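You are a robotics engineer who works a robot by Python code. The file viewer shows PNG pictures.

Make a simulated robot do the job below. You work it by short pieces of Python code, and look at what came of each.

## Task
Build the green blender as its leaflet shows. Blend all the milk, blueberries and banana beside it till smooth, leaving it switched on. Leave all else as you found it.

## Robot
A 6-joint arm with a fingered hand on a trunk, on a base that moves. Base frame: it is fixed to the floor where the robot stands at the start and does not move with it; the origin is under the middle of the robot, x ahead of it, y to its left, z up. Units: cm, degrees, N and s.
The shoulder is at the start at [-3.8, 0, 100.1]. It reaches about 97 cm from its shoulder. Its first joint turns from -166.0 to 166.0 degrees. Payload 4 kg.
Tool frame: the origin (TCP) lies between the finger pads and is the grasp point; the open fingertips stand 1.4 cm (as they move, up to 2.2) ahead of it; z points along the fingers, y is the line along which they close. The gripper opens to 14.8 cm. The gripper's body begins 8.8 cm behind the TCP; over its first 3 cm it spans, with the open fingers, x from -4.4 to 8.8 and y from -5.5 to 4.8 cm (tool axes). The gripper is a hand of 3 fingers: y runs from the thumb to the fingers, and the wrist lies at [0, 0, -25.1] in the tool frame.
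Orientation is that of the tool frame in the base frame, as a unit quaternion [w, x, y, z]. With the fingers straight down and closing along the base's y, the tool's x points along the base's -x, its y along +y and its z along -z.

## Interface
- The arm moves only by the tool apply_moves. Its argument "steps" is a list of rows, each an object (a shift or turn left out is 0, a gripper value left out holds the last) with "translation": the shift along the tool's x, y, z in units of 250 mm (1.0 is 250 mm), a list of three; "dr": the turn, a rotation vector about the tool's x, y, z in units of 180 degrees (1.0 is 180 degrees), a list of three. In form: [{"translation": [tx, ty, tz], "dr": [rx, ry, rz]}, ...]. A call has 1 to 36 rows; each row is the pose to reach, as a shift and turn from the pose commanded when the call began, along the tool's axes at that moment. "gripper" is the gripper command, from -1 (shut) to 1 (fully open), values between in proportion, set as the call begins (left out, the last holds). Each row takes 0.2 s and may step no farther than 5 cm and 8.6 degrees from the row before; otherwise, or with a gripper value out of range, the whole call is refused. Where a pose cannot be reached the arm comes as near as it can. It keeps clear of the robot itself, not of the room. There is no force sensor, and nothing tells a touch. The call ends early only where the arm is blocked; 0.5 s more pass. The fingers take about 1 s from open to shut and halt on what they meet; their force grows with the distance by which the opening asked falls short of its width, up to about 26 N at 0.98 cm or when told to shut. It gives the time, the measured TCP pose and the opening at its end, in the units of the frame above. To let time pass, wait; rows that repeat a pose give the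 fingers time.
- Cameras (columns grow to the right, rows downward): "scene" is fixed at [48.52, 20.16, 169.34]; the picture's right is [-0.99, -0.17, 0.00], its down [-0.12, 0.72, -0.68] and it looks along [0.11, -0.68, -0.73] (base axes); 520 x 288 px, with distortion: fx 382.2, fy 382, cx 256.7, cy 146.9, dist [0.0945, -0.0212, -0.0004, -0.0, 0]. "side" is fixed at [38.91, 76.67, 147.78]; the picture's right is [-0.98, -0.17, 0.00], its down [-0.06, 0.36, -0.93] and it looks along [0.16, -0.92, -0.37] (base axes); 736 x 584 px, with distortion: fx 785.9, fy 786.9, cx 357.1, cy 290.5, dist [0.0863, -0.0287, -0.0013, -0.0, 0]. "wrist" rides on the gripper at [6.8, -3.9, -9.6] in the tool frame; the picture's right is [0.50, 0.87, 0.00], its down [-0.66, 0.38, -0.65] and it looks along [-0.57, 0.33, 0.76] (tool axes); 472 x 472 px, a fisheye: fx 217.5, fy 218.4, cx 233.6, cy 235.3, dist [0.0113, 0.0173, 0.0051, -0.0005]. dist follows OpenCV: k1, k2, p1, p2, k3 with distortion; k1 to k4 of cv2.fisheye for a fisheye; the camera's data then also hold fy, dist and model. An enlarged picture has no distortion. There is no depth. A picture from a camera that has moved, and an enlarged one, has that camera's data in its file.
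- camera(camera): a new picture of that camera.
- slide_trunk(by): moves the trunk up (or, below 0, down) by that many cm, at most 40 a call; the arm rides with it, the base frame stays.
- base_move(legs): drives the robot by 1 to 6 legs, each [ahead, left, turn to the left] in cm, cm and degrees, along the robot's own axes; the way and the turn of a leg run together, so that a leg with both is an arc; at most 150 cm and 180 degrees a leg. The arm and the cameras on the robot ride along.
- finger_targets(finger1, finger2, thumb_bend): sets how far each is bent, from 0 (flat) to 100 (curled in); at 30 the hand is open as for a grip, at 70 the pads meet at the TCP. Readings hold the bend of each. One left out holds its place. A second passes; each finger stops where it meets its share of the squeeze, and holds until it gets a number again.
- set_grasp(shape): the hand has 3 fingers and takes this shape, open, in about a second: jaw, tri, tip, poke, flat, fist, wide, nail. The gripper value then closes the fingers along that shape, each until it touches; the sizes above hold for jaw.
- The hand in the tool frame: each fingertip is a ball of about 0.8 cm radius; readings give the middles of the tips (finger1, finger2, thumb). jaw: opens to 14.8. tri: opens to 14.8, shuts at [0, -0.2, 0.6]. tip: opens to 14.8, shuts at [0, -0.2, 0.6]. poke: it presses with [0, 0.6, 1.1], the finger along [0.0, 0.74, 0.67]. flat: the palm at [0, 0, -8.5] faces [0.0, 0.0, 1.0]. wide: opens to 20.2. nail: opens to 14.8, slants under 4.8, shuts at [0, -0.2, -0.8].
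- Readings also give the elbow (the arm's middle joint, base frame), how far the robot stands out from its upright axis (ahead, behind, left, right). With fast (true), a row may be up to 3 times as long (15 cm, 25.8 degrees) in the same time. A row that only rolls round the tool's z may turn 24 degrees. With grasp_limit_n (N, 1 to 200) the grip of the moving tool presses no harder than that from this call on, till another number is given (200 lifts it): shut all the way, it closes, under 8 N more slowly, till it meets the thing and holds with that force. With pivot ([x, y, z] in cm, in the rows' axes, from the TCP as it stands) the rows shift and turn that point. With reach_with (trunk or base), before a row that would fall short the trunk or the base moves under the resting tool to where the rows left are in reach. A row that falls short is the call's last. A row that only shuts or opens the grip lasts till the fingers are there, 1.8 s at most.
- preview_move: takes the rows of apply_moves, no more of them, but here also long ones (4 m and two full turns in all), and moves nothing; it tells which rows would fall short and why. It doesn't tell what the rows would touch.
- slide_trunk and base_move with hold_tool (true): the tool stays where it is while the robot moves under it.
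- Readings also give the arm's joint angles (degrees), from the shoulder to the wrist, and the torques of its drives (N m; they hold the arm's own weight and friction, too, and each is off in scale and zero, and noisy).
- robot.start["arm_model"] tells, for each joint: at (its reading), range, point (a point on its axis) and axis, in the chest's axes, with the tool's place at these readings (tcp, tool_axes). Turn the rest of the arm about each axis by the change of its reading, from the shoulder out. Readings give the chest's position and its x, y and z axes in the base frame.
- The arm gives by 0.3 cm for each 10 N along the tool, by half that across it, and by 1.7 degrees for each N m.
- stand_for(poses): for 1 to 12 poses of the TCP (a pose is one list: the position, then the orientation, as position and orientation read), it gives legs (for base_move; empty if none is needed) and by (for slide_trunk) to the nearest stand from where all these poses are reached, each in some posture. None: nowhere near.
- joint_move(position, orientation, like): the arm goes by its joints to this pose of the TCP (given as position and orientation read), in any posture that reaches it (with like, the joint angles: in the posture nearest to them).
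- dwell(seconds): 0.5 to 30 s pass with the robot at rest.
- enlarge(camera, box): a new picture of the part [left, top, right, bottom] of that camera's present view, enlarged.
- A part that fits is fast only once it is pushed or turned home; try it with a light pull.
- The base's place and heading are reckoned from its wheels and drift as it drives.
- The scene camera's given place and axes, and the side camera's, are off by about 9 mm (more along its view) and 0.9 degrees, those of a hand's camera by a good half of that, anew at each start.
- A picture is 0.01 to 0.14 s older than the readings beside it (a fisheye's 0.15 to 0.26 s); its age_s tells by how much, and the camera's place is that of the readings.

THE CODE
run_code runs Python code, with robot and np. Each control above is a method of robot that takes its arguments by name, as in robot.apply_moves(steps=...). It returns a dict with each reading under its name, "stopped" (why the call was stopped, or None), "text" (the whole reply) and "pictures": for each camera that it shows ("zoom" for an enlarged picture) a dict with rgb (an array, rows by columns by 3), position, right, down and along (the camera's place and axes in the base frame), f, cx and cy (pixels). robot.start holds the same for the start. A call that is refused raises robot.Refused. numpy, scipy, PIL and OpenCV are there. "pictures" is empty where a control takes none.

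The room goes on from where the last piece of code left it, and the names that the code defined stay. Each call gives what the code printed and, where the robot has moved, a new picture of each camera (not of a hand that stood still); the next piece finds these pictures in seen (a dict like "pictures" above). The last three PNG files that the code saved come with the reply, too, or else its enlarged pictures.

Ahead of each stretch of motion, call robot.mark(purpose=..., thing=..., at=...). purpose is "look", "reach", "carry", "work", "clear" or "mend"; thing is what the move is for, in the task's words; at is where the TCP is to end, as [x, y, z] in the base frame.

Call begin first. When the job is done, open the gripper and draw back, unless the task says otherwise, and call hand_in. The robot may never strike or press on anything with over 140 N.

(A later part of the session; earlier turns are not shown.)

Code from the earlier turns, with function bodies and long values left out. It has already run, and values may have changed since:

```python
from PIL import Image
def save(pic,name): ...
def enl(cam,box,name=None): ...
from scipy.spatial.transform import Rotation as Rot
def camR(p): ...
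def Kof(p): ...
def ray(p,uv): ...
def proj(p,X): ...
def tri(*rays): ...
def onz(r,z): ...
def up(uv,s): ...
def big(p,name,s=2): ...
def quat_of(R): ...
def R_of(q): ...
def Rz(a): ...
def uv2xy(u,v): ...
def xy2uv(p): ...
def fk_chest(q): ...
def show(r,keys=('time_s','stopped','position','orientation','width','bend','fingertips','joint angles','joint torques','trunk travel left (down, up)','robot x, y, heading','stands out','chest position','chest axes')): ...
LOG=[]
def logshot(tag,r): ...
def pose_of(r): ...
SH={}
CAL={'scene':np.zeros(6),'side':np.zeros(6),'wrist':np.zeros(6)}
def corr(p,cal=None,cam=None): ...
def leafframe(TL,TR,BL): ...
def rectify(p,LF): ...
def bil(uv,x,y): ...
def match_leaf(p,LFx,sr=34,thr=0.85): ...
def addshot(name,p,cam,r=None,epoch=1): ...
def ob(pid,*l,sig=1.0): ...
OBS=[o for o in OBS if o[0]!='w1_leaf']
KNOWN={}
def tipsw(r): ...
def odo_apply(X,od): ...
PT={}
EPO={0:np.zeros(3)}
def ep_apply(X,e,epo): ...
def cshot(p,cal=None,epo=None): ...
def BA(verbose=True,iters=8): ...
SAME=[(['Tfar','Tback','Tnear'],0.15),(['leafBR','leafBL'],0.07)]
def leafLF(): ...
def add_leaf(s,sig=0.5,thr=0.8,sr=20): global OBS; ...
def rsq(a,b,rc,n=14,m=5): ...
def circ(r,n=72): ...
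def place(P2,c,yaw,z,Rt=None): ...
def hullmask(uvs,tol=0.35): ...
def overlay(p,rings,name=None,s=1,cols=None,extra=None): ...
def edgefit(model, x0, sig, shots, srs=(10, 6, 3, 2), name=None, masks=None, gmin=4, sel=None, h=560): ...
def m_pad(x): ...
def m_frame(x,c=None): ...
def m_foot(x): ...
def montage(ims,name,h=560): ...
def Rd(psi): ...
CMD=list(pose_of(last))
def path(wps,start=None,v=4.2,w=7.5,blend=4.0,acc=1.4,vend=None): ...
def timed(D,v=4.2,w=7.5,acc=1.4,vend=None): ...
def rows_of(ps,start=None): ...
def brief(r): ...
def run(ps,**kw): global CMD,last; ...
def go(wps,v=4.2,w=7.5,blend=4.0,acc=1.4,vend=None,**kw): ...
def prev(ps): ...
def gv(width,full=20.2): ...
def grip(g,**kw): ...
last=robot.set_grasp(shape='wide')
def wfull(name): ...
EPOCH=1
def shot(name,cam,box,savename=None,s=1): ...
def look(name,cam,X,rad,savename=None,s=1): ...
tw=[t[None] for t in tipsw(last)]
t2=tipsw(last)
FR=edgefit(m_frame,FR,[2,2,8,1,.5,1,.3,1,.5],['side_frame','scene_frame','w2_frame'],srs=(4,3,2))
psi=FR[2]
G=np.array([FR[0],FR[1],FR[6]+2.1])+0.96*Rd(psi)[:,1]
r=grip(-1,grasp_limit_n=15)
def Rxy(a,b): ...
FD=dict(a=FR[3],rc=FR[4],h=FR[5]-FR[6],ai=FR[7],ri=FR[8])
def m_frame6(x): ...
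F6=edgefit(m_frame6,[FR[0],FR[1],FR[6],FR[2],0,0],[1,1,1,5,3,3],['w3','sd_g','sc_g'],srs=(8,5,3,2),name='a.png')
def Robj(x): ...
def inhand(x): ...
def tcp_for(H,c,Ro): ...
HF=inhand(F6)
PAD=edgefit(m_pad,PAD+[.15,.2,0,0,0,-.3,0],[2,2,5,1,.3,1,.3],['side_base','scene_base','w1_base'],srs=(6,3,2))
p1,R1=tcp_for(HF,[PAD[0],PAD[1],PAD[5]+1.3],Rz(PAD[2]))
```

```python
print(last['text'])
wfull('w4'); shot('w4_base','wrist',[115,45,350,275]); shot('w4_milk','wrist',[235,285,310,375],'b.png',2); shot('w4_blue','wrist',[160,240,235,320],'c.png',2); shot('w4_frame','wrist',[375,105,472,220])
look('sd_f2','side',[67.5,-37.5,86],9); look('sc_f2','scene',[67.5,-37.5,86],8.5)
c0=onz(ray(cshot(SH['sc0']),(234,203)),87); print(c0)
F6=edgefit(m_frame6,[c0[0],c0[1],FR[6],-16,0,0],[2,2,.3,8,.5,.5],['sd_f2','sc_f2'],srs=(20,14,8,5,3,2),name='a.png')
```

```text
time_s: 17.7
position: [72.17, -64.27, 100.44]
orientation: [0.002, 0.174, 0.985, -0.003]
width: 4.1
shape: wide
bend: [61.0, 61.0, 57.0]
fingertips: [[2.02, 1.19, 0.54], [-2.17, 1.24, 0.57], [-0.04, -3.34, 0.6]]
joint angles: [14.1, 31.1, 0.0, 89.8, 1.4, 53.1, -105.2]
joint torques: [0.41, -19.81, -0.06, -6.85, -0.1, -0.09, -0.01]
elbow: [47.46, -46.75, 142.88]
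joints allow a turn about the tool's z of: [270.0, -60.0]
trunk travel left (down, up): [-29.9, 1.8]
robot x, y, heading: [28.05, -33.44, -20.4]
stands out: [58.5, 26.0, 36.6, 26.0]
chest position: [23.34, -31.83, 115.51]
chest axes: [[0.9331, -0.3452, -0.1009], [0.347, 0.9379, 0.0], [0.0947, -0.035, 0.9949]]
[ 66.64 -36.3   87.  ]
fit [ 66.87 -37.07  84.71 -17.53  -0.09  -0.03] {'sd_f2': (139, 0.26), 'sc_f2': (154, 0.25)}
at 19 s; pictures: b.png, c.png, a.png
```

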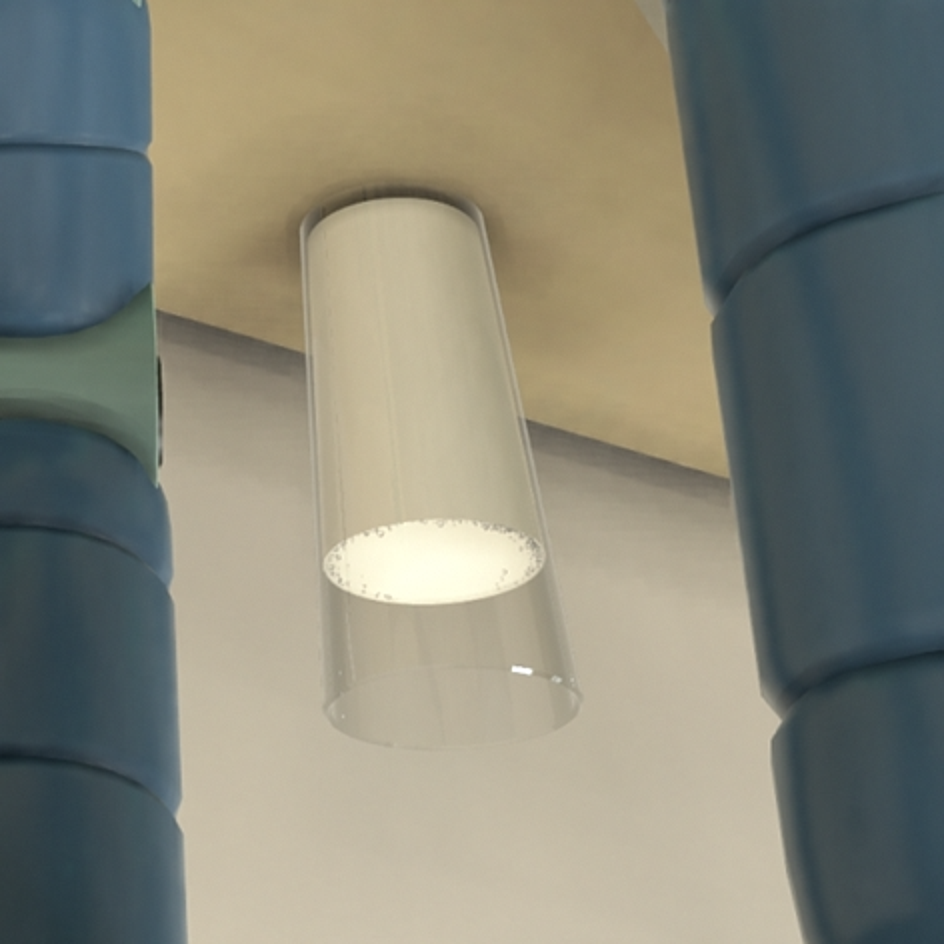

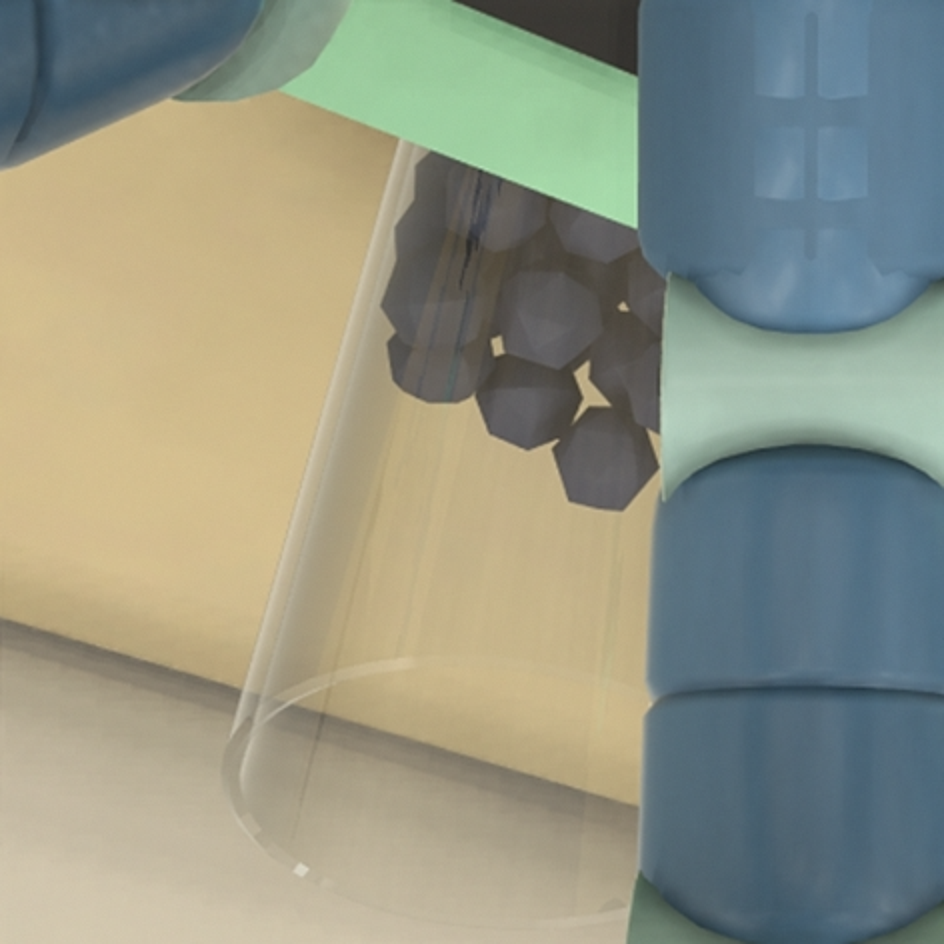

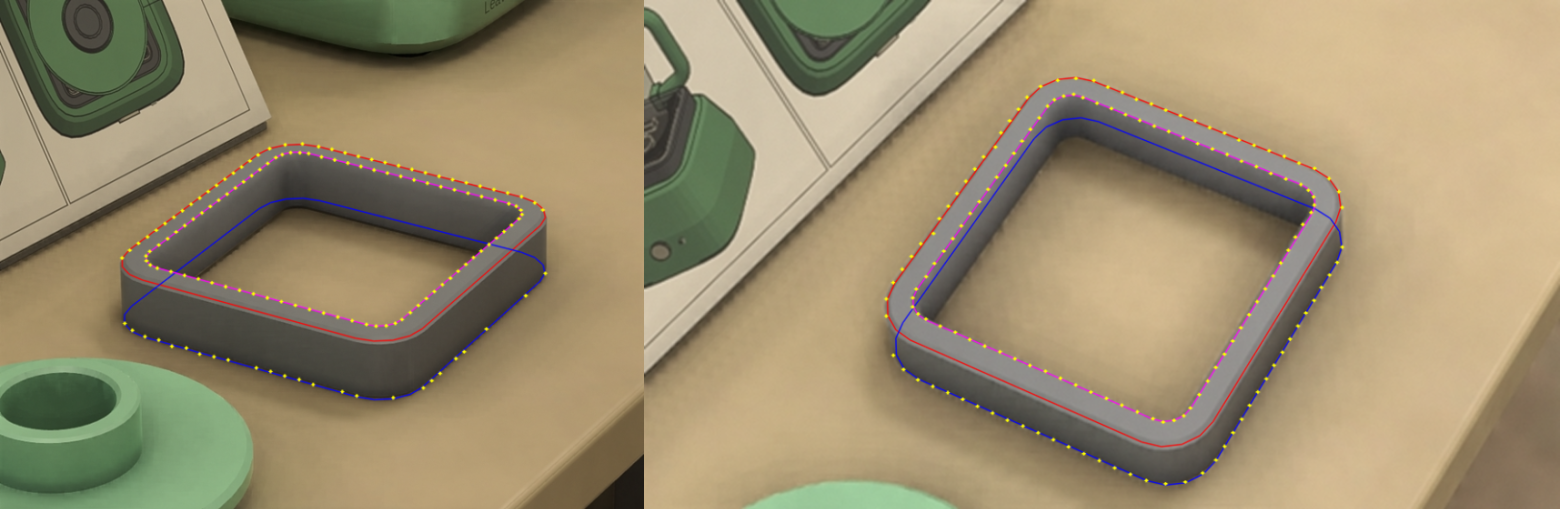

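```python
def ballring(q,c,r=0.8):
    d=c-q['position']; d/=np.linalg.norm(d); a=np.cross(d,[0.3,0.2,1]); a/=np.linalg.norm(a); b=np.cross(d,a); C=circ(r,24); return c+C[:,:1]*a+C[:,1:]*b
FT_={'w1':[[7.1,4.12,.54],[-7.07,4.04,.58],[-.02,-8.22,.59]],'w2':[[8.12,4.79,-.3],[-8.16,4.78,-.31],[.02,-9.49,-.37]],'w3':[[6.51,3.73,.53],[-6.67,3.75,.53],[-.06,-7.14,.7]],'w4':[[2.02,1.19,.54],[-2.17,1.24,.57],[-.04,-3.34,.6]]}
for s,nm in (('w3','a.png'),('w1','b.png')):
    p,R=SH[s]['tcp']; q=cshot(SH[s]); im=overlay(SH[s],[ballring(q,p+R@np.array(t)) for t in FT_[s]],s=3)
    Image.fromarray(im[200:1100]).save(nm)
p,R=SH['w3']['tcp']; q=cshot(SH['sd_g']); overlay(SH['sd_g'],[ballring(q,p+R@np.array(t)) for t in FT_['w3']],'c.png',s=2);
```

```text
at 19 s; pictures: a.png, b.png, c.png
```

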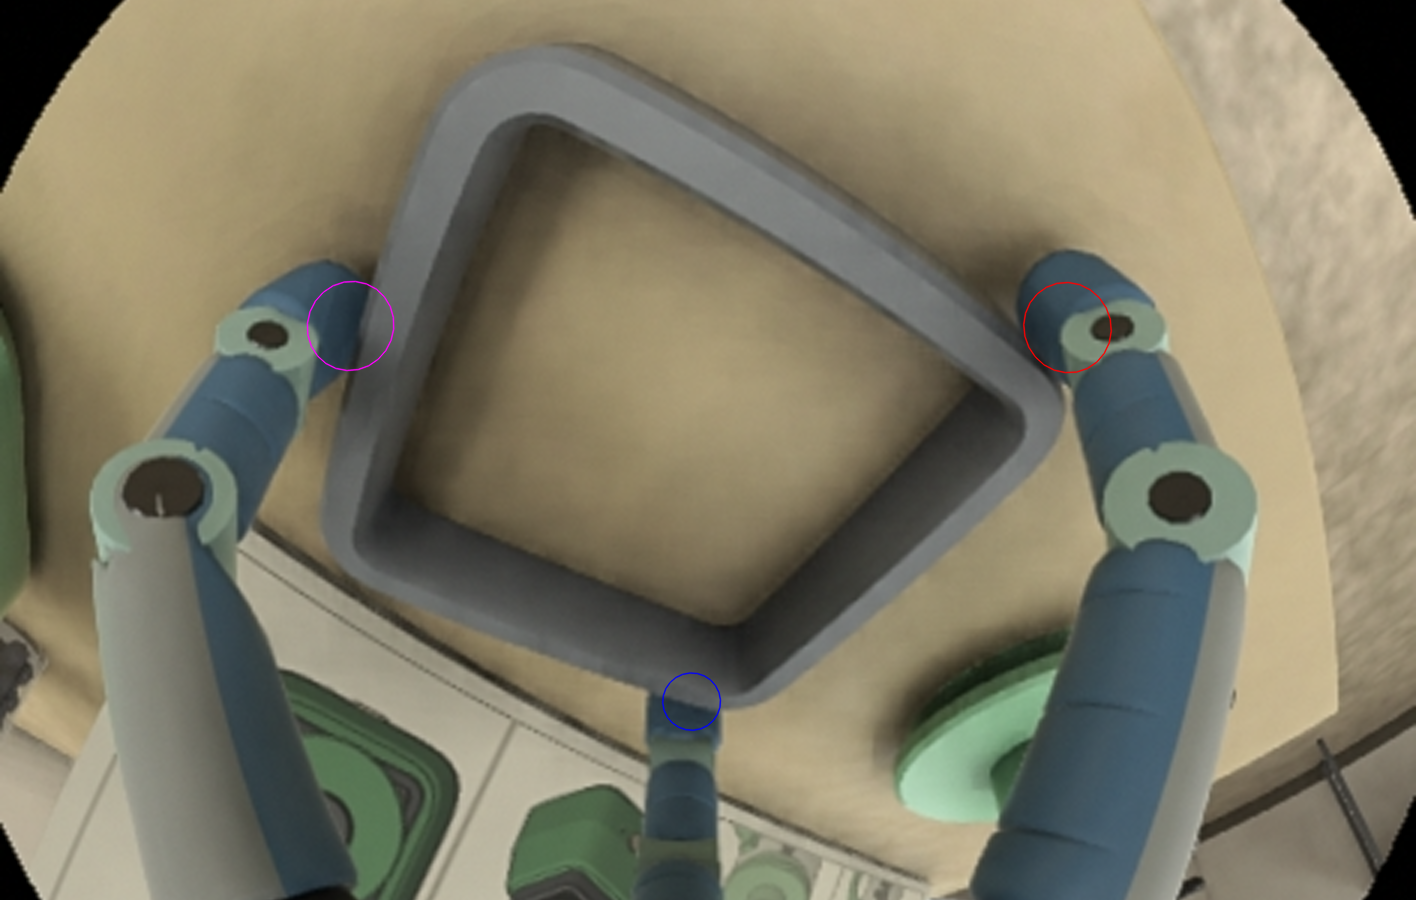

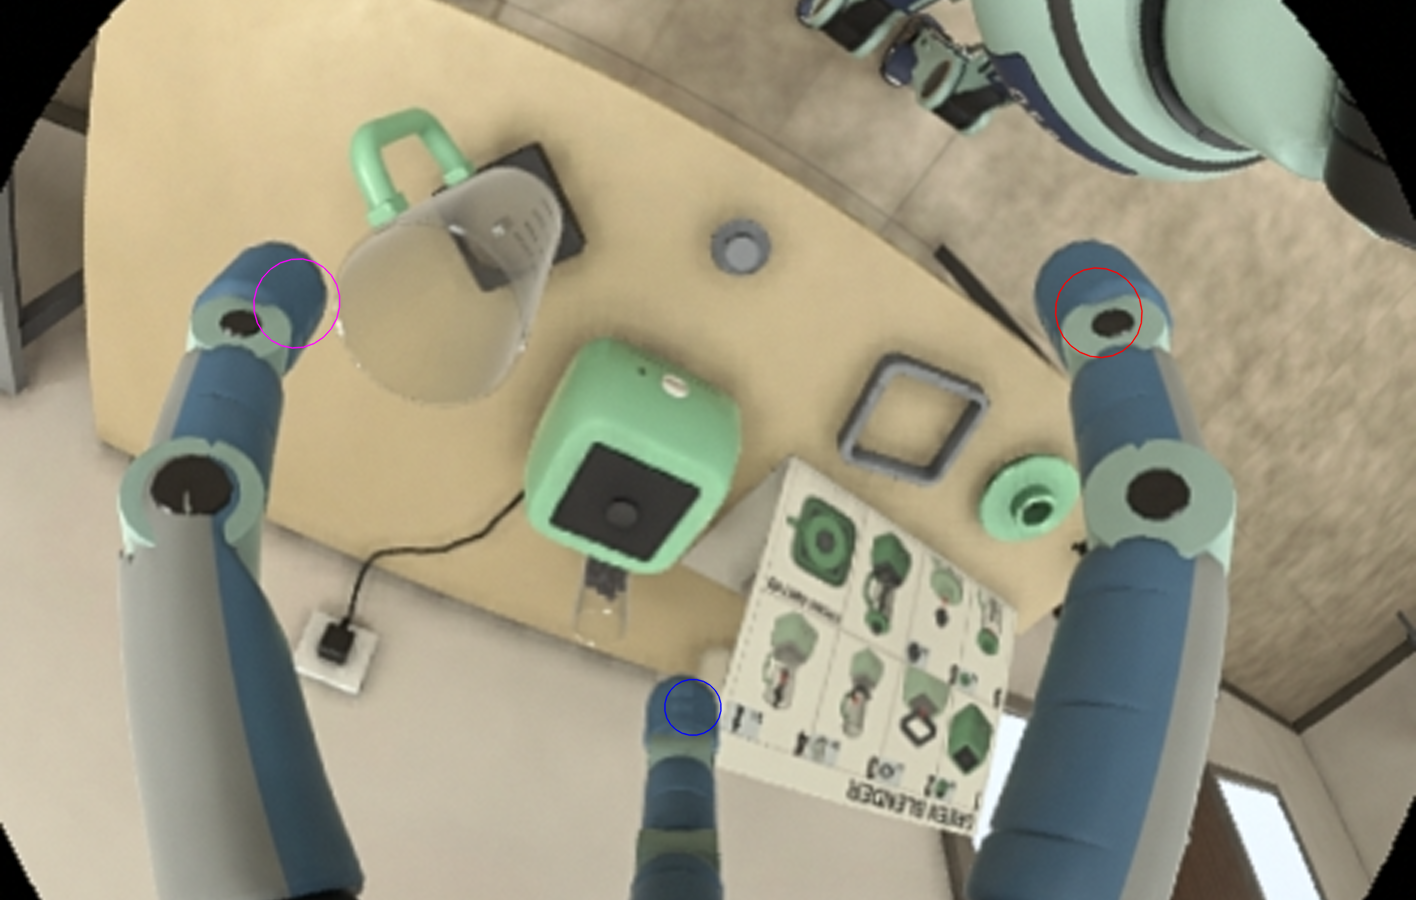

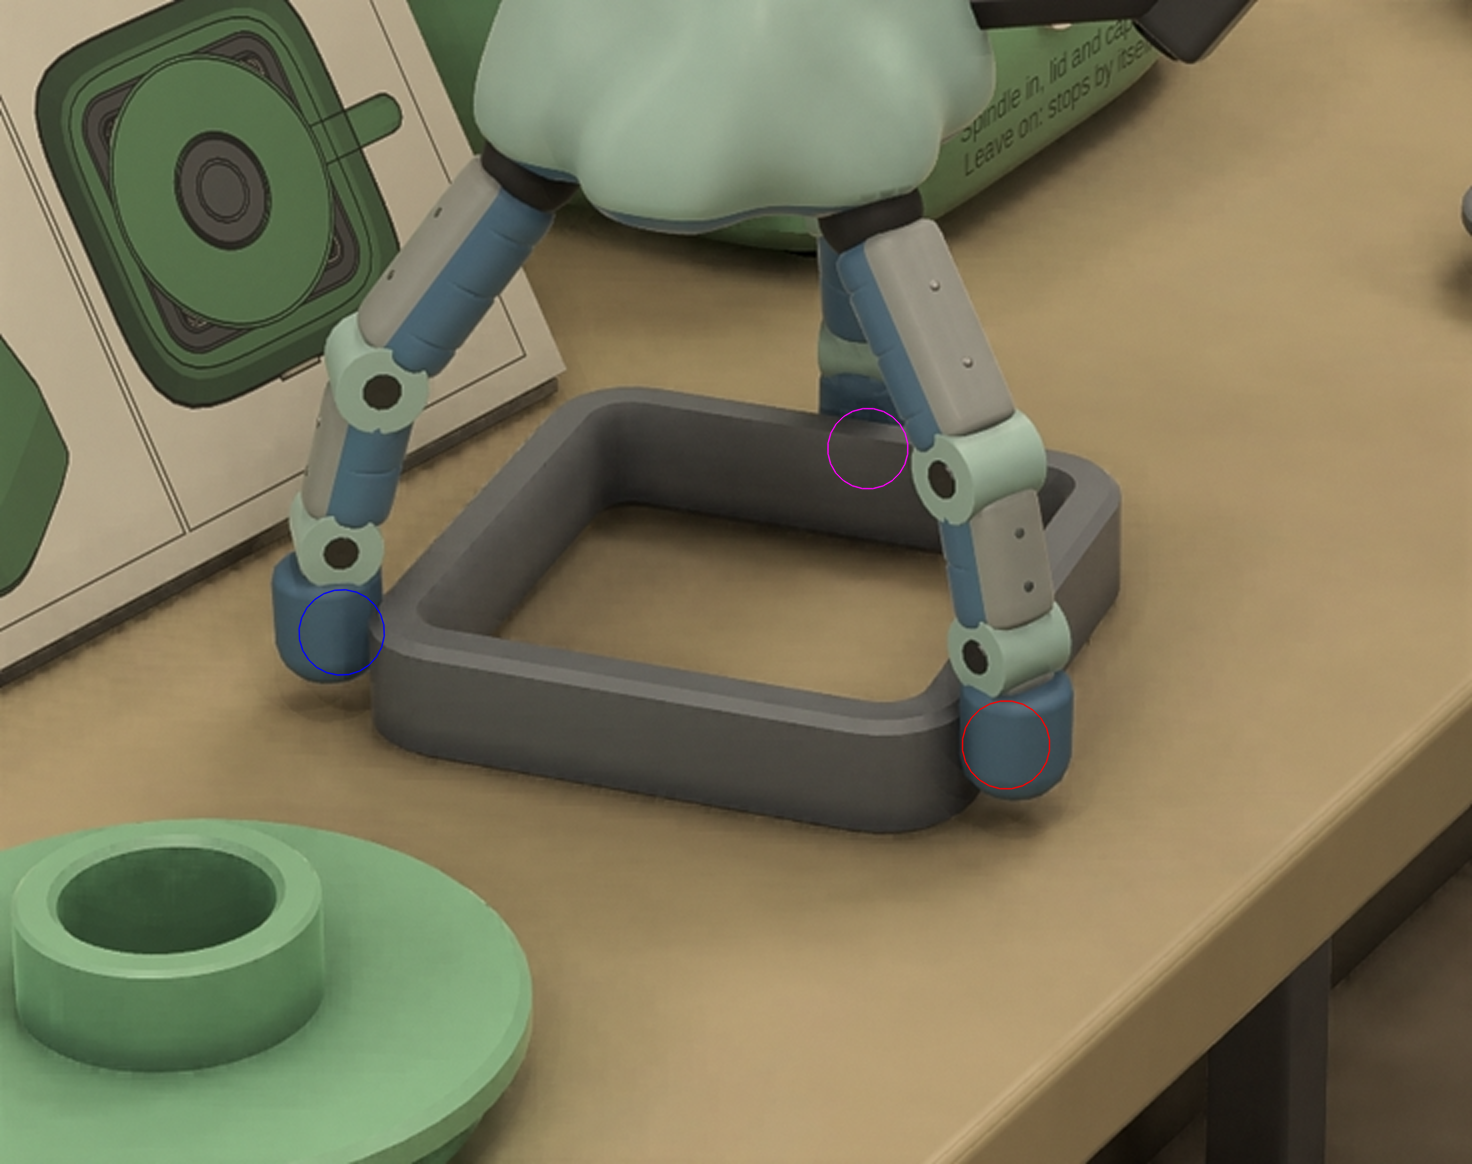

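```python
def cap_centre(t): t=np.array(t,float); r=np.hypot(t[0],t[1]); return t+0.2*np.array([t[0]/r,t[1]/r,0])
for e,(r_,tips) in {'0':(robot.start,FT_['w1']),'1':(LOG[1]['r'],FT_['w1'])}.items():
    p,R=pose_of(r_)
    for i in range(3): KNOWN[f'f{e}_{i}']=(p+R@cap_centre(tips[i]),int(e))
p,R=SH['w2']['tcp']
for i in range(3): KNOWN[f'f2_{i}']=(p+R@cap_centre(FT_['w2'][i]),1)
p,R=SH['w3']['tcp']
for i in range(3): KNOWN[f'f3_{i}']=(p+R@cap_centre(FT_['w3'][i]),1)
ob('f3_0',('sd_g',(1016,750),2),sig=3); ob('f3_1',('sd_g',(328,637),2),sig=3)
ob('f1_2',('w1',(277,494),3),sig=1.5); ob('f1_0',('w1',(1087,494),3),sig=1.5); ob('f1_1',('w1',(682,908),3),sig=0.7)
big(SH['w4_base'],'a.png',2); big(SH['w4'],'b.png',3)
```

```text
at 19 s; pictures: a.png, b.png
```

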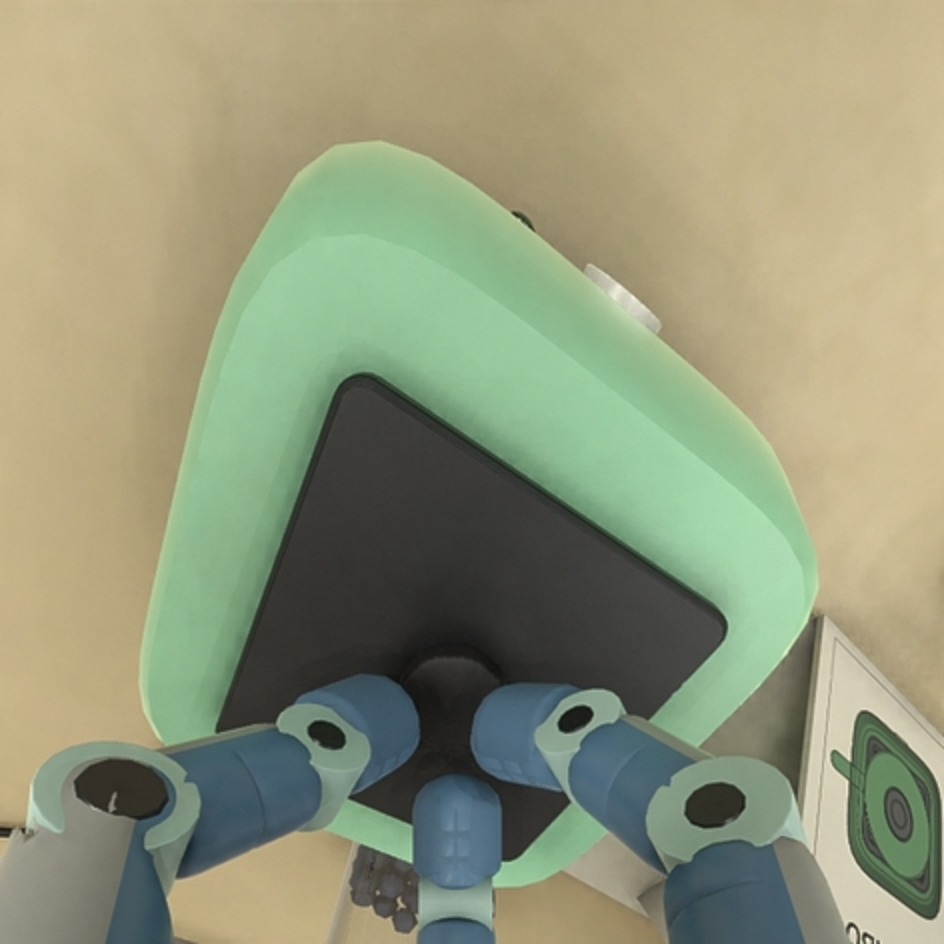

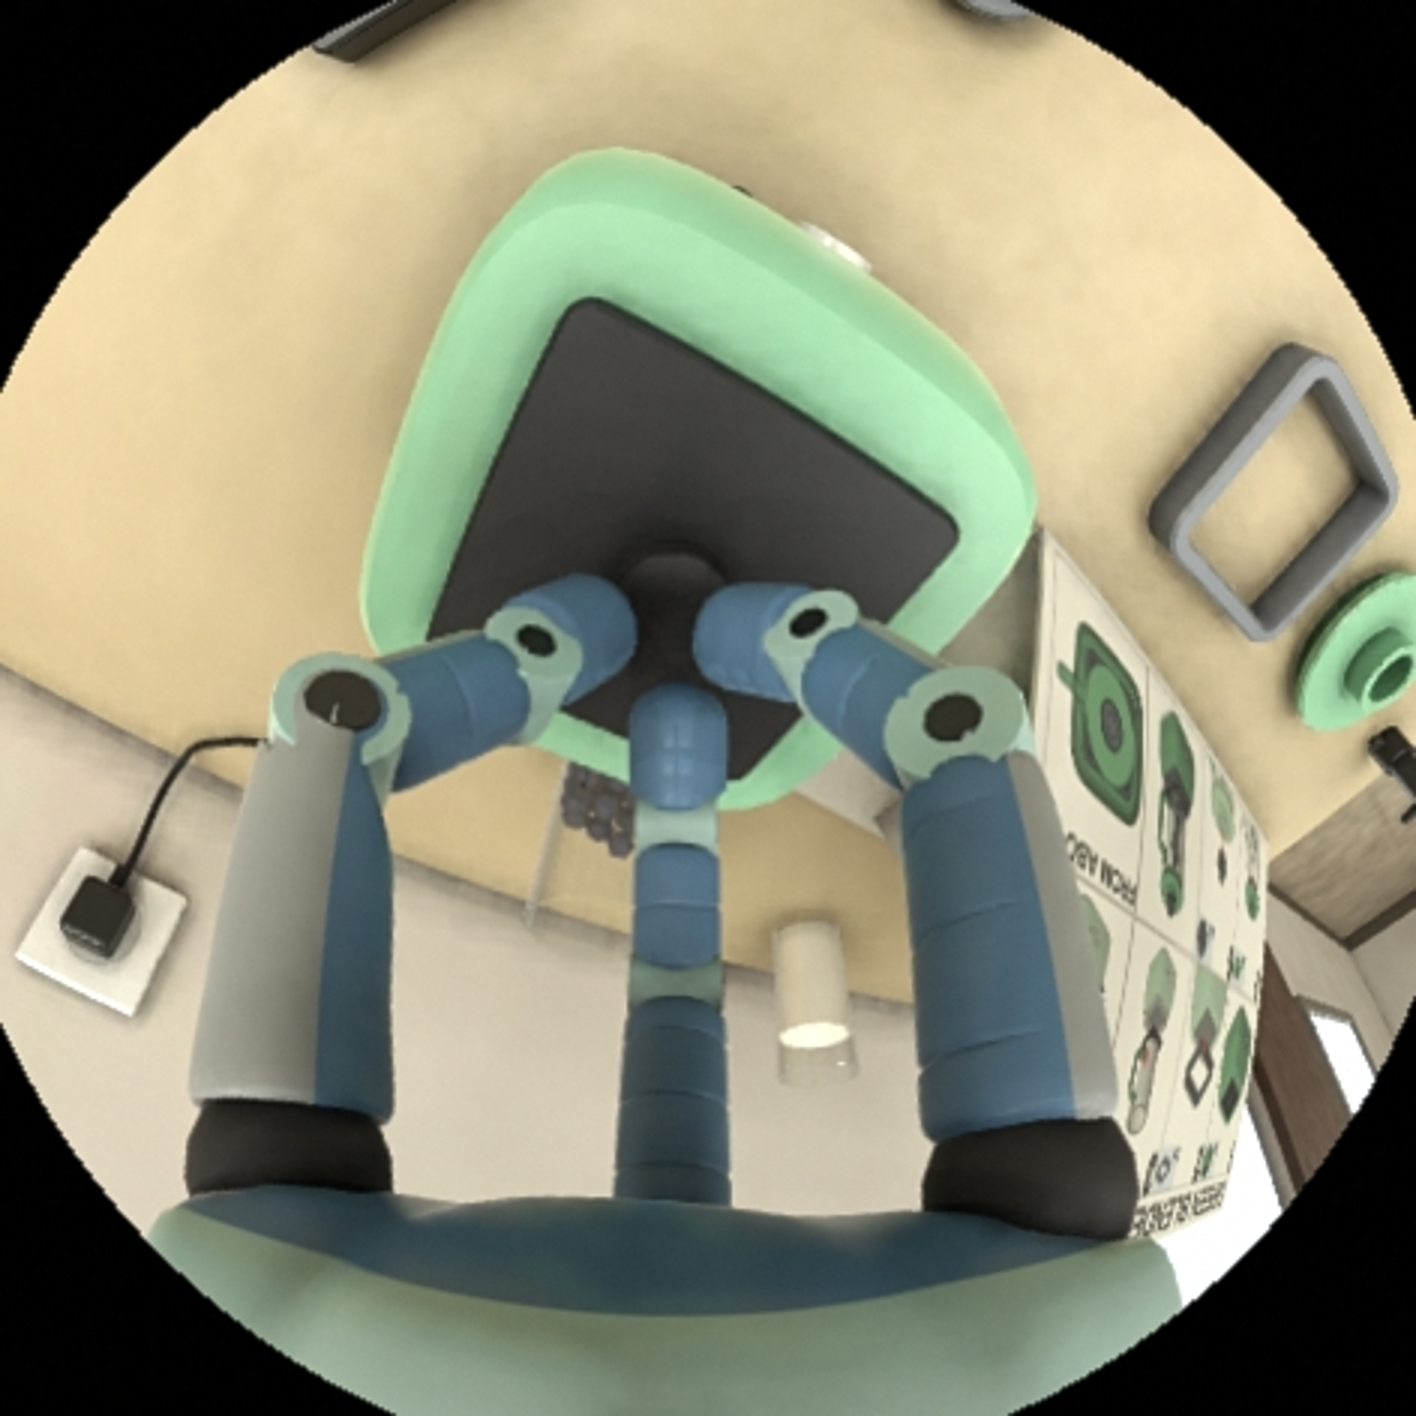

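```python
PD=dict(a=4.78,rc=0.55,h=0.53)
def m_pad6(x):
    c=np.array(x[:3]); Rt=Rxy(x[4],x[5]); P=rsq(PD['a'],PD['a'],PD['rc'])
    return [(place(P,c,x[3],0,Rt),'hull'),(place(P,c,x[3],-PD['h'],Rt),'hull')]
def virt(tag,model,x0,shots,a,z,sig=0.5,srs=(8,5,3,2),masks=None):
    global OBS
    OBS=[o for o in OBS if not(o[1].startswith(tag+'_') and o[0] in shots)]
    for s in shots:
        x=edgefit(model,x0,[.5,.5,.5,2,.7,.7],[s],srs=srs,masks=masks)
        U=proj(cshot(SH[s]),place(np.array([[a,a],[-a,a],[-a,-a],[a,-a]]),np.array(x[:3]),x[3],z,Rxy(x[4],x[5])))
        for i,u in enumerate(U): OBS.append((s,f'{tag}_{i}',u,sig))
    if [f'{tag}_{i}' for i in range(4)] not in [g for g,_ in SAME]: SAME.append(([f'{tag}_{i}' for i in range(4)],0.03))
virt('pad',m_pad6,[PAD[0],PAD[1],PAD[5],PAD[2],0,0],['side_base','scene_base','w1_base','w4_base'],4.5,0,masks={'w4_base':lambda u:u[1]<335})
virt('fr1',m_frame6,[FR[0],FR[1],FR[6],FR[2],0,0],['side_frame','scene_frame','w1_frame','w2_frame'],5.2,FD['h'])
virt('fr2',m_frame6,F6,['sd_f2','sc_f2','w4_frame'],5.2,FD['h'])
BA()
```

```text
fit [ 72.07 -65.01  96.87 -20.02  -0.17   0.  ] {'side_base': (78, 0.18)}
fit [ 72.13 -65.18  96.74 -20.08   0.03   0.08] {'scene_base': (79, 0.05)}
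fit [ 72.11 -65.22  96.94 -20.     0.02   0.09] {'w1_base': (80, 0.03)}
fit [ 71.8  -64.78  96.89 -19.8   -0.05  -0.04] {'w4_base': (39, 0.14)}
fit [ 65.96 -38.85  84.79  -8.04  -0.07   0.05] {'side_frame': (146, 0.35)}
fit [ 65.97 -38.92  84.79  -8.07   0.01   0.25] {'scene_frame': (152, 0.25)}
fit [ 66.08 -39.18  84.88  -8.07  -0.31  -0.02] {'w1_frame': (154, 0.24)}
fit [ 66.02 -38.95  84.73  -7.8   -0.2    0.02] {'w2_frame': (153, 0.25)}
fit [ 66.85 -37.03  84.74 -17.55  -0.07  -0.01] {'sd_f2': (148, 0.27)}
fit [ 66.84 -36.9   84.96 -17.45   0.22  -0.18] {'sc_f2': (154, 0.25)}
fit [ 66.96 -34.93  82.98 -17.13   0.41   0.09] {'w4_frame': (115, 0.39)}
{'scene': array([-0.42,  0.99, -0.9 , -0.2 ,  0.45,  0.15]), 'side': array([ 0.52,  0.39,  0.48, -0.55, -0.03, -0.66]), 'wrist': array([ 0.29, -0.67,  0.43,  0.17, -0.07,  0.17])} {0: array([ 0.59, -0.62,  0.09])}
sd [0.07 0.12 0.1  0.17 0.13 0.11 0.06 0.13 0.07 0.25 0.14 0.15 0.07 0.08 0.09 0.05 0.05 0.05 0.08 0.13 0.11]
pose [[ 0.11  0.08  0.04 -0.04  0.06  0.04]
 [ 0.14 -0.03  0.    0.03 -0.   -0.07]
 [-0.05 -0.02  0.08  0.14 -0.05  0.06]
 [-0.05  0.09 -0.1   0.06 -0.05 -0.04]
 [-0.14 -0.15 -0.   -0.19  0.04  0.  ]]
sd_leaf 90 rms 0.11 []
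sc_leaf 88 rms 0.22 []
sc_leafA 34 rms 0.12 []
sc_leafB 41 rms 0.13 []
side_base 7 rms 0.20 []
scene_base 7 rms 0.38 []
w1_base 7 rms 0.48 [('pad_1', [1.4, -0.1])]
side_jugfoot 4 rms 0.30 []
scene_jugfoot 5 rms 0.26 []
w1_jug 5 rms 0.65 []
sd_far 3 rms 0.81 []
sc_far 4 rms 1.43 []
w1_far 2 rms 0.86 []
sd0 2 rms 0.37 []
w0 53 rms 0.55 [('leafTL', [0.6, 3.4]), ('capT', [-2.5, 3.1])]
w1_leaf 92 rms 0.11 []
sc0 7 rms 0.48 []
side_frame 5 rms 0.18 []
ws 27 rms 0.56 []
side_hand 3 rms 1.70 []
side_hand1 3 rms 1.92 []
w2_leaf 44 rms 0.10 []
sd_h2 2 rms 1.48 []
sc_h2 2 rms 0.92 []
sd_g 2 rms 1.47 []
w1 3 rms 0.93 []
w4_base 4 rms 0.68 [('pad_1', [-1.1, 0.5])]
scene_frame 4 rms 0.28 []
w1_frame 4 rms 0.32 []
w2_frame 4 rms 0.38 []
sd_f2 4 rms 0.32 []
sc_f2 4 rms 0.66 [('fr2_2', [-0.6, -1.1])]
w4_frame 4 rms 3.27 [('fr2_0', [-2.5, 3.3]), ('fr2_1', [1.5, -0.8]), ('fr2_2', [1.2, -6.9]), ('fr2_3', [-4.0, 1.0])]
Tback [  83.73 -135.68   84.8 ] [0.28 0.66 0.27]
Tfar [  25.44 -114.23   84.81] [0.16 0.37 0.3 ]
Tnear [67.99  3.51 84.83] [0.23 0.35 0.27]
button [ 64.   -61.9   89.73] [0.06 0.08 0.07]
capT [ 52.38 -58.59  88.34] [0.11 0.43 0.23]
fr1_0 [ 71.8  -34.27  87.1 ] [0.05 0.07 0.06]
fr1_1 [ 61.52 -32.81  87.11] [0.05 0.06 0.05]
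fr1_2 [ 60.06 -43.13  87.11] [0.04 0.06 0.05]
fr1_3 [ 70.34 -44.57  87.11] [0.05 0.06 0.05]
fr2_0 [ 73.31 -33.41  87.09] [0.05 0.08 0.06]
fr2_1 [ 63.47 -30.38  87.04] [0.05 0.07 0.06]
fr2_2 [ 60.33 -40.3   87.04] [0.05 0.07 0.05]
fr2_3 [ 70.16 -43.29  87.11] [0.05 0.08 0.06]
hub [ 71.98 -64.76  97.61] [0.06 0.08 0.06]
leafBL [ 91.08 -11.61  85.41] [0.13 0.15 0.1 ]
leafBR [ 72.26 -49.11  85.4 ] [0.07 0.14 0.09]
leafTL [104.57 -18.22 111.4 ] [0.14 0.16 0.11]
led [ 63.18 -64.76  89.76] [0.06 0.08 0.07]
lidT [ 72.12 -21.43  88.85] [0.15 0.16 0.17]
m1000 [ 51.56 -71.74 100.8 ] [0.06 0.07 0.07]
m250 [ 51.73 -72.5   91.02] [0.06 0.08 0.06]
m500 [ 51.66 -72.2   94.66] [0.06 0.08 0.06]
m750 [ 51.6  -71.99  97.87] [0.06 0.08 0.06]
pad_0 [ 77.72 -62.04  96.96] [0.05 0.07 0.05]
pad_1 [ 69.29 -58.94  96.96] [0.05 0.06 0.05]
pad_2 [ 66.21 -67.48  96.96] [0.05 0.06 0.05]
pad_3 [ 74.65 -70.52  96.97] [0.06 0.07 0.05]
peg [ 52.98 -77.37  89.29] [0.07 0.09 0.07]
at 19 s; pictures: none, as the robot has not moved
```

```python
OBS=[o for o in OBS if o[0]!='w4_frame']; BA(verbose=False); print(CAL,EPO,PT['hub'])
F6=edgefit(m_frame6,F6,[1,1,.3,4,.2,.2],['sd_f2','sc_f2'],srs=(10,6,3,2))
F6[:2]=np.mean([PT[f'fr2_{i}'][:2] for i in range(4)],0)*.5+F6[:2]*.5
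ZT=float(np.mean([PT[f'fr1_{i}'][2] for i in range(4)])-FD['h']); print(F6,ZT)
psi=F6[3]+45; G=np.array([F6[0],F6[1],ZT+1.65])-0.85*Rd(psi)[:,1]; print(G)
robot.mark(purpose='mend',thing='collar of the green blender',at=G.tolist())
ps=path([(np.array([68,-59,104.]),Rd(-12)),(np.array([64.5,-42,102.]),Rd(18)),(G+[0,0,9],Rd(psi)),(G+[0,0,4.0],Rd(psi))],v=4,blend=5); prev(ps)
run(ps,gripper=gv(16.6),grasp_limit_n=200); print(last['fingertips'])
look('sd_g','side',G+[0,0,2],12,'a.png'); look('sc_g','scene',G+[0,0,2],11,'b.png',2); wfull('w5')
x=edgefit(m_frame6,F6,[1,1,.1,4,.2,.2],['w5'],srs=(6,3,2),name='c.png')
```

```text
{'scene': array([-0.42,  1.03, -0.99, -0.14,  0.39,  0.19]), 'side': array([ 0.54,  0.4 ,  0.39, -0.53, -0.11, -0.61]), 'wrist': array([ 0.44, -0.5 ,  0.48,  0.23, -0.14,  0.23])} {0: array([ 0.58, -0.64,  0.18])} [ 72.02 -64.76  97.64]
fit [ 66.84 -36.82  84.88 -17.57   0.04   0.05] {'sd_f2': (149, 0.44), 'sc_f2': (154, 0.24)}
[ 66.84 -36.82  84.88 -17.57   0.04   0.05] 84.89491104590337
[ 67.23 -37.57  86.54]
every row is in reach
fingertips at the last pose, as now bent (base frame): [[66.2, -37.5, 89.9], [67.7, -36.8, 89.9], [67.8, -38.8, 89.9]]
t 21.9 stop None pos [ 67.33 -37.36  90.33] err [ 0.1   0.21 -0.21] aerr [ 0.    0.   -0.36] w 16.75 bend [23.0, 22.0, 19.0] 
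  q [-14.4, 26.2, 0.0, 122.4, -3.2, 25.8, -120.3] tq [0.16, -15.75, -0.02, -4.36, 0.04, -0.07, -0.09] chest [23.35, -31.83, 115.51]
[[7.88, 4.47, -0.01], [-7.88, 4.58, -0.04], [0.0, -9.07, 0.05]]
fit [ 66.84 -36.58  84.63 -17.72  -0.35   0.02] {'w5': (137, 0.27)}
at 22 s; pictures: scene, wrist, side, a.png, b.png, c.png
```

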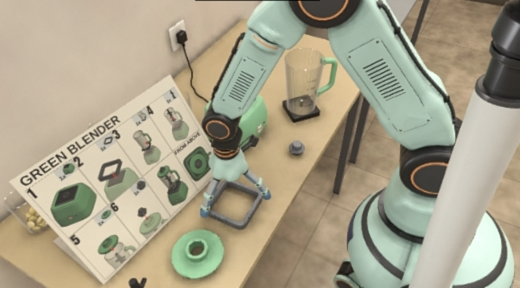

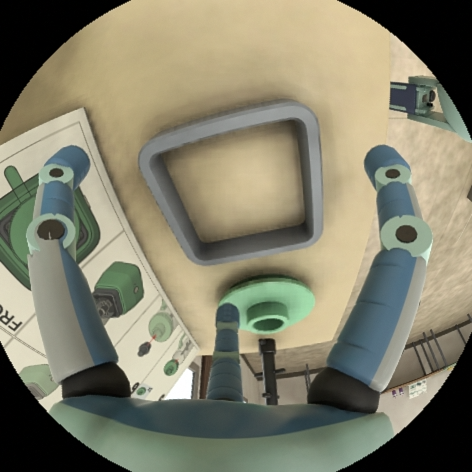

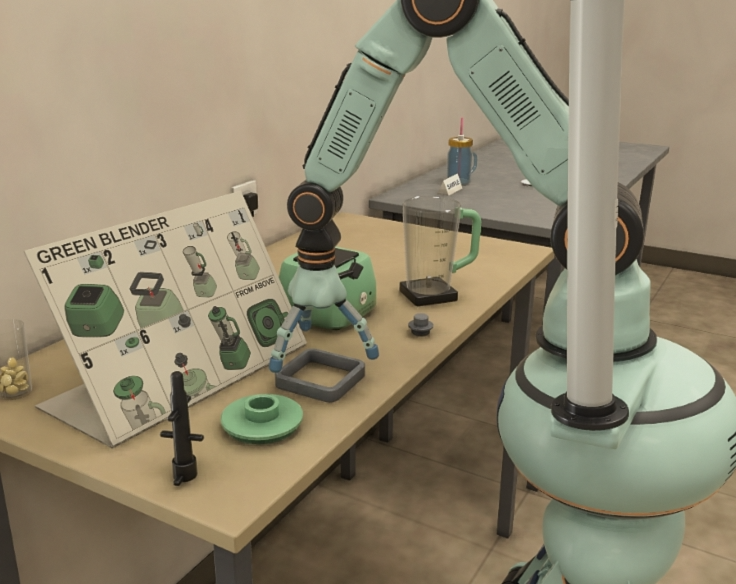

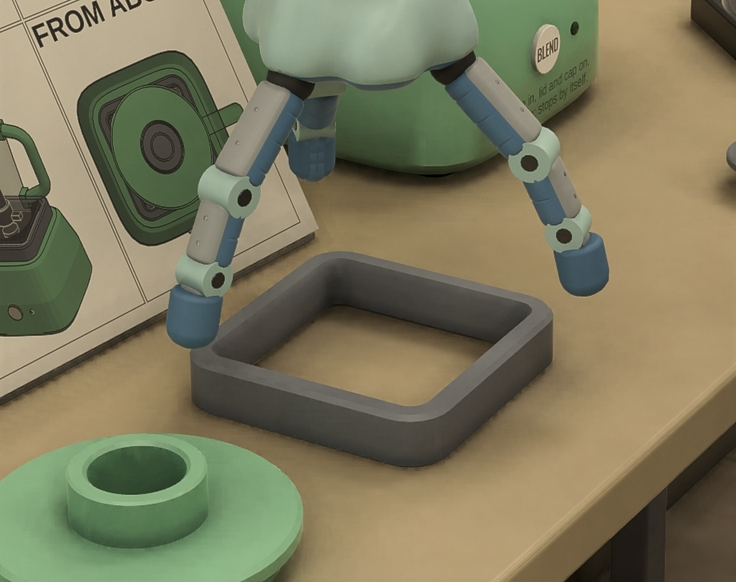

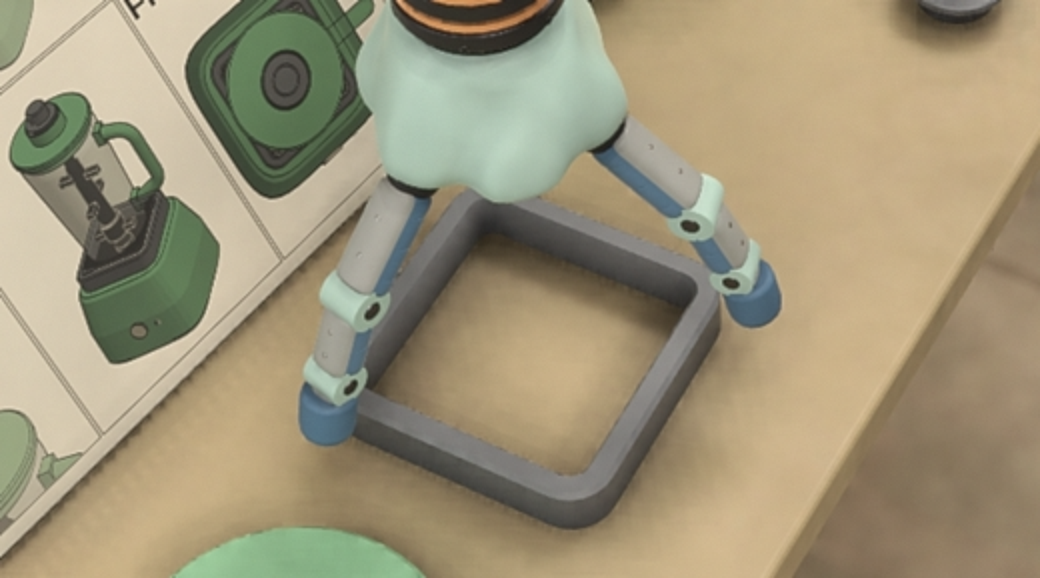

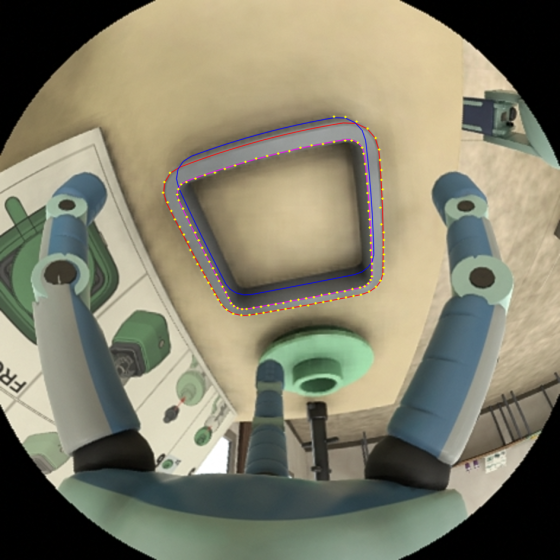

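```python
def repose(p,est):
    p0,R0=p['tcp']; p1,R1=est; M=R1@R0.T
    p['position']=p1+M@(np.array(p['position'])-p0)
    for k in('right','down','along'): p[k]=M@np.array(p[k])
    p['tcp']=(p1,R1)
def est_pose(k=0.25):
    p,R=pose_of(last); dv=Rot.from_matrix(R@CMD[1].T).as_rotvec()
    if np.linalg.norm(p-CMD[0])>0.5: k=0.8
    return CMD[0]+k*(p-CMD[0]),Rot.from_rotvec(k*dv).as_matrix()@CMD[1]
for pre,e,a in (('w2',[.16,0,.07],[-.22,.13,-.05]),('w3',[-.14,0,.17],[-.02,-.23,.01]),('w4',[-.12,.04,.19],[-.22,.12,-.14]),('w5',[.1,.21,-.21],[0,0,-.36])):
    for s in SH:
        if s.split('_')[0]==pre:
            p0,R0=SH[s]['tcp']; repose(SH[s],(p0-.75*np.array(e),Rot.from_rotvec(-.75*np.radians(a)).as_matrix()@R0))
for pre in('2','3'):
    p,R=SH['w'+pre]['tcp']
    for i in range(3): KNOWN[f'f{pre}_{i}']=(p+R@cap_centre(FT_['w'+pre][i]),1)
_shot0=shot; _wfull0=wfull
def shot(name,cam,box,savename=None,s=1):
    p=_shot0(name,cam,box,savename,s)
    if cam=='wrist': repose(p,est_pose())
    return p
def wfull(name):
    p=_wfull0(name); repose(p,est_pose()); return p
def inhand(x):
    p,R=est_pose(); return R.T@(np.array(x[:3])-p),R.T@Robj(x)
virt('fr2',m_frame6,F6,['w5'],5.2,FD['h'],srs=(4,3,2))
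BA(verbose=False); print(CAL,EPO,PT['hub'],np.mean([PT[f'fr2_{i}'] for i in range(4)],0))
c=np.mean([PT[f'fr2_{i}'] for i in range(4)],0); ZT=c[2]-FD['h']
G=np.array([c[0],c[1],ZT+1.65])-0.85*Rd(psi)[:,1]; print(G)
go([(G,Rd(psi))],v=2,acc=1)
r=grip(-1); print(r['fingertips']); w0=r['width']
robot.mark(purpose='carry',thing='collar of the green blender',at=[72.4,-65.5,98.2])
go([(G+[-0.3,0,3],Rd(psi))],v=1.5,acc=.7); print(last['fingertips'])
look('sd_g','side',CMD[0],11,'a.png'); look('sc_g','scene',CMD[0],9,'b.png',2); wfull('w6')
F6h=edgefit(m_frame6,[c[0]-.3,c[1],ZT+3,F6[3],0,0],[1,1,1,5,3,3],['w6','sd_g','sc_g'],srs=(8,5,3,2),name='c.png')
```

```text
fit [ 66.76 -36.73  84.79 -17.48  -0.41  -0.05] {'w5': (137, 0.27)}
{'scene': array([-0.41,  1.1 , -0.75, -0.12,  0.47,  0.12]), 'side': array([ 0.54,  0.57,  0.58, -0.22,  0.01, -0.79]), 'wrist': array([ 0.29, -0.58,  0.64,  0.26, -0.16,  0.22])} {0: array([ 0.37, -0.63,  0.19])} [ 72.   -64.7   97.51] [ 66.67 -36.75  86.98]
[ 67.06 -37.5   86.39]
t 23.2 stop None pos [ 67.19 -37.34  86.59] err [0.13 0.16 0.2 ] aerr [ 0.    0.   -0.36] w 16.75 bend [23.0, 22.0, 19.0] 
  q [-14.1, 31.6, 0.0, 122.4, -3.9, 20.4, -119.8] tq [-0.18, -17.07, -0.02, -3.71, 0.0, -0.08, -0.02] chest [23.36, -31.83, 115.51]
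t 25.0 stop None pos [ 67.18 -37.33  86.63] err [0.12 0.17 0.24] aerr [ 0.    0.   -0.36] w 13.13 bend [37.0, 35.0, 34.0] 
  q [-14.1, 31.6, 0.0, 122.4, -3.8, 20.4, -119.9] tq [0.1, -16.49, -0.13, -4.06, 0.05, 0.09, -0.1] chest [23.34, -31.83, 115.51]
[[6.01, 3.55, 0.58], [-6.3, 3.75, 0.6], [-0.02, -7.53, 0.69]]
t 26.3 stop None pos [ 66.77 -37.62  89.32] err [ 0.01 -0.12 -0.07] aerr [ 0.    0.   -0.36] w 13.07 bend [37.0, 35.0, 34.0] 
  q [-13.9, 27.2, 0.0, 123.5, -3.4, 23.6, -120.6] tq [-0.48, -15.96, 0.05, -4.45, -0.03, 0.08, -0.01] chest [23.35, -31.83, 115.51]
[[6.01, 3.55, 0.58], [-6.3, 3.75, 0.6], [0.02, -7.38, 0.74]]
fit [ 66.61 -37.01  87.64 -15.29  -0.13  -1.28] {'w6': (88, 0.58), 'sd_g': (97, 0.58), 'sc_g': (85, 0.54)}
at 26 s; pictures: scene, wrist, side, a.png, b.png, c.png
```

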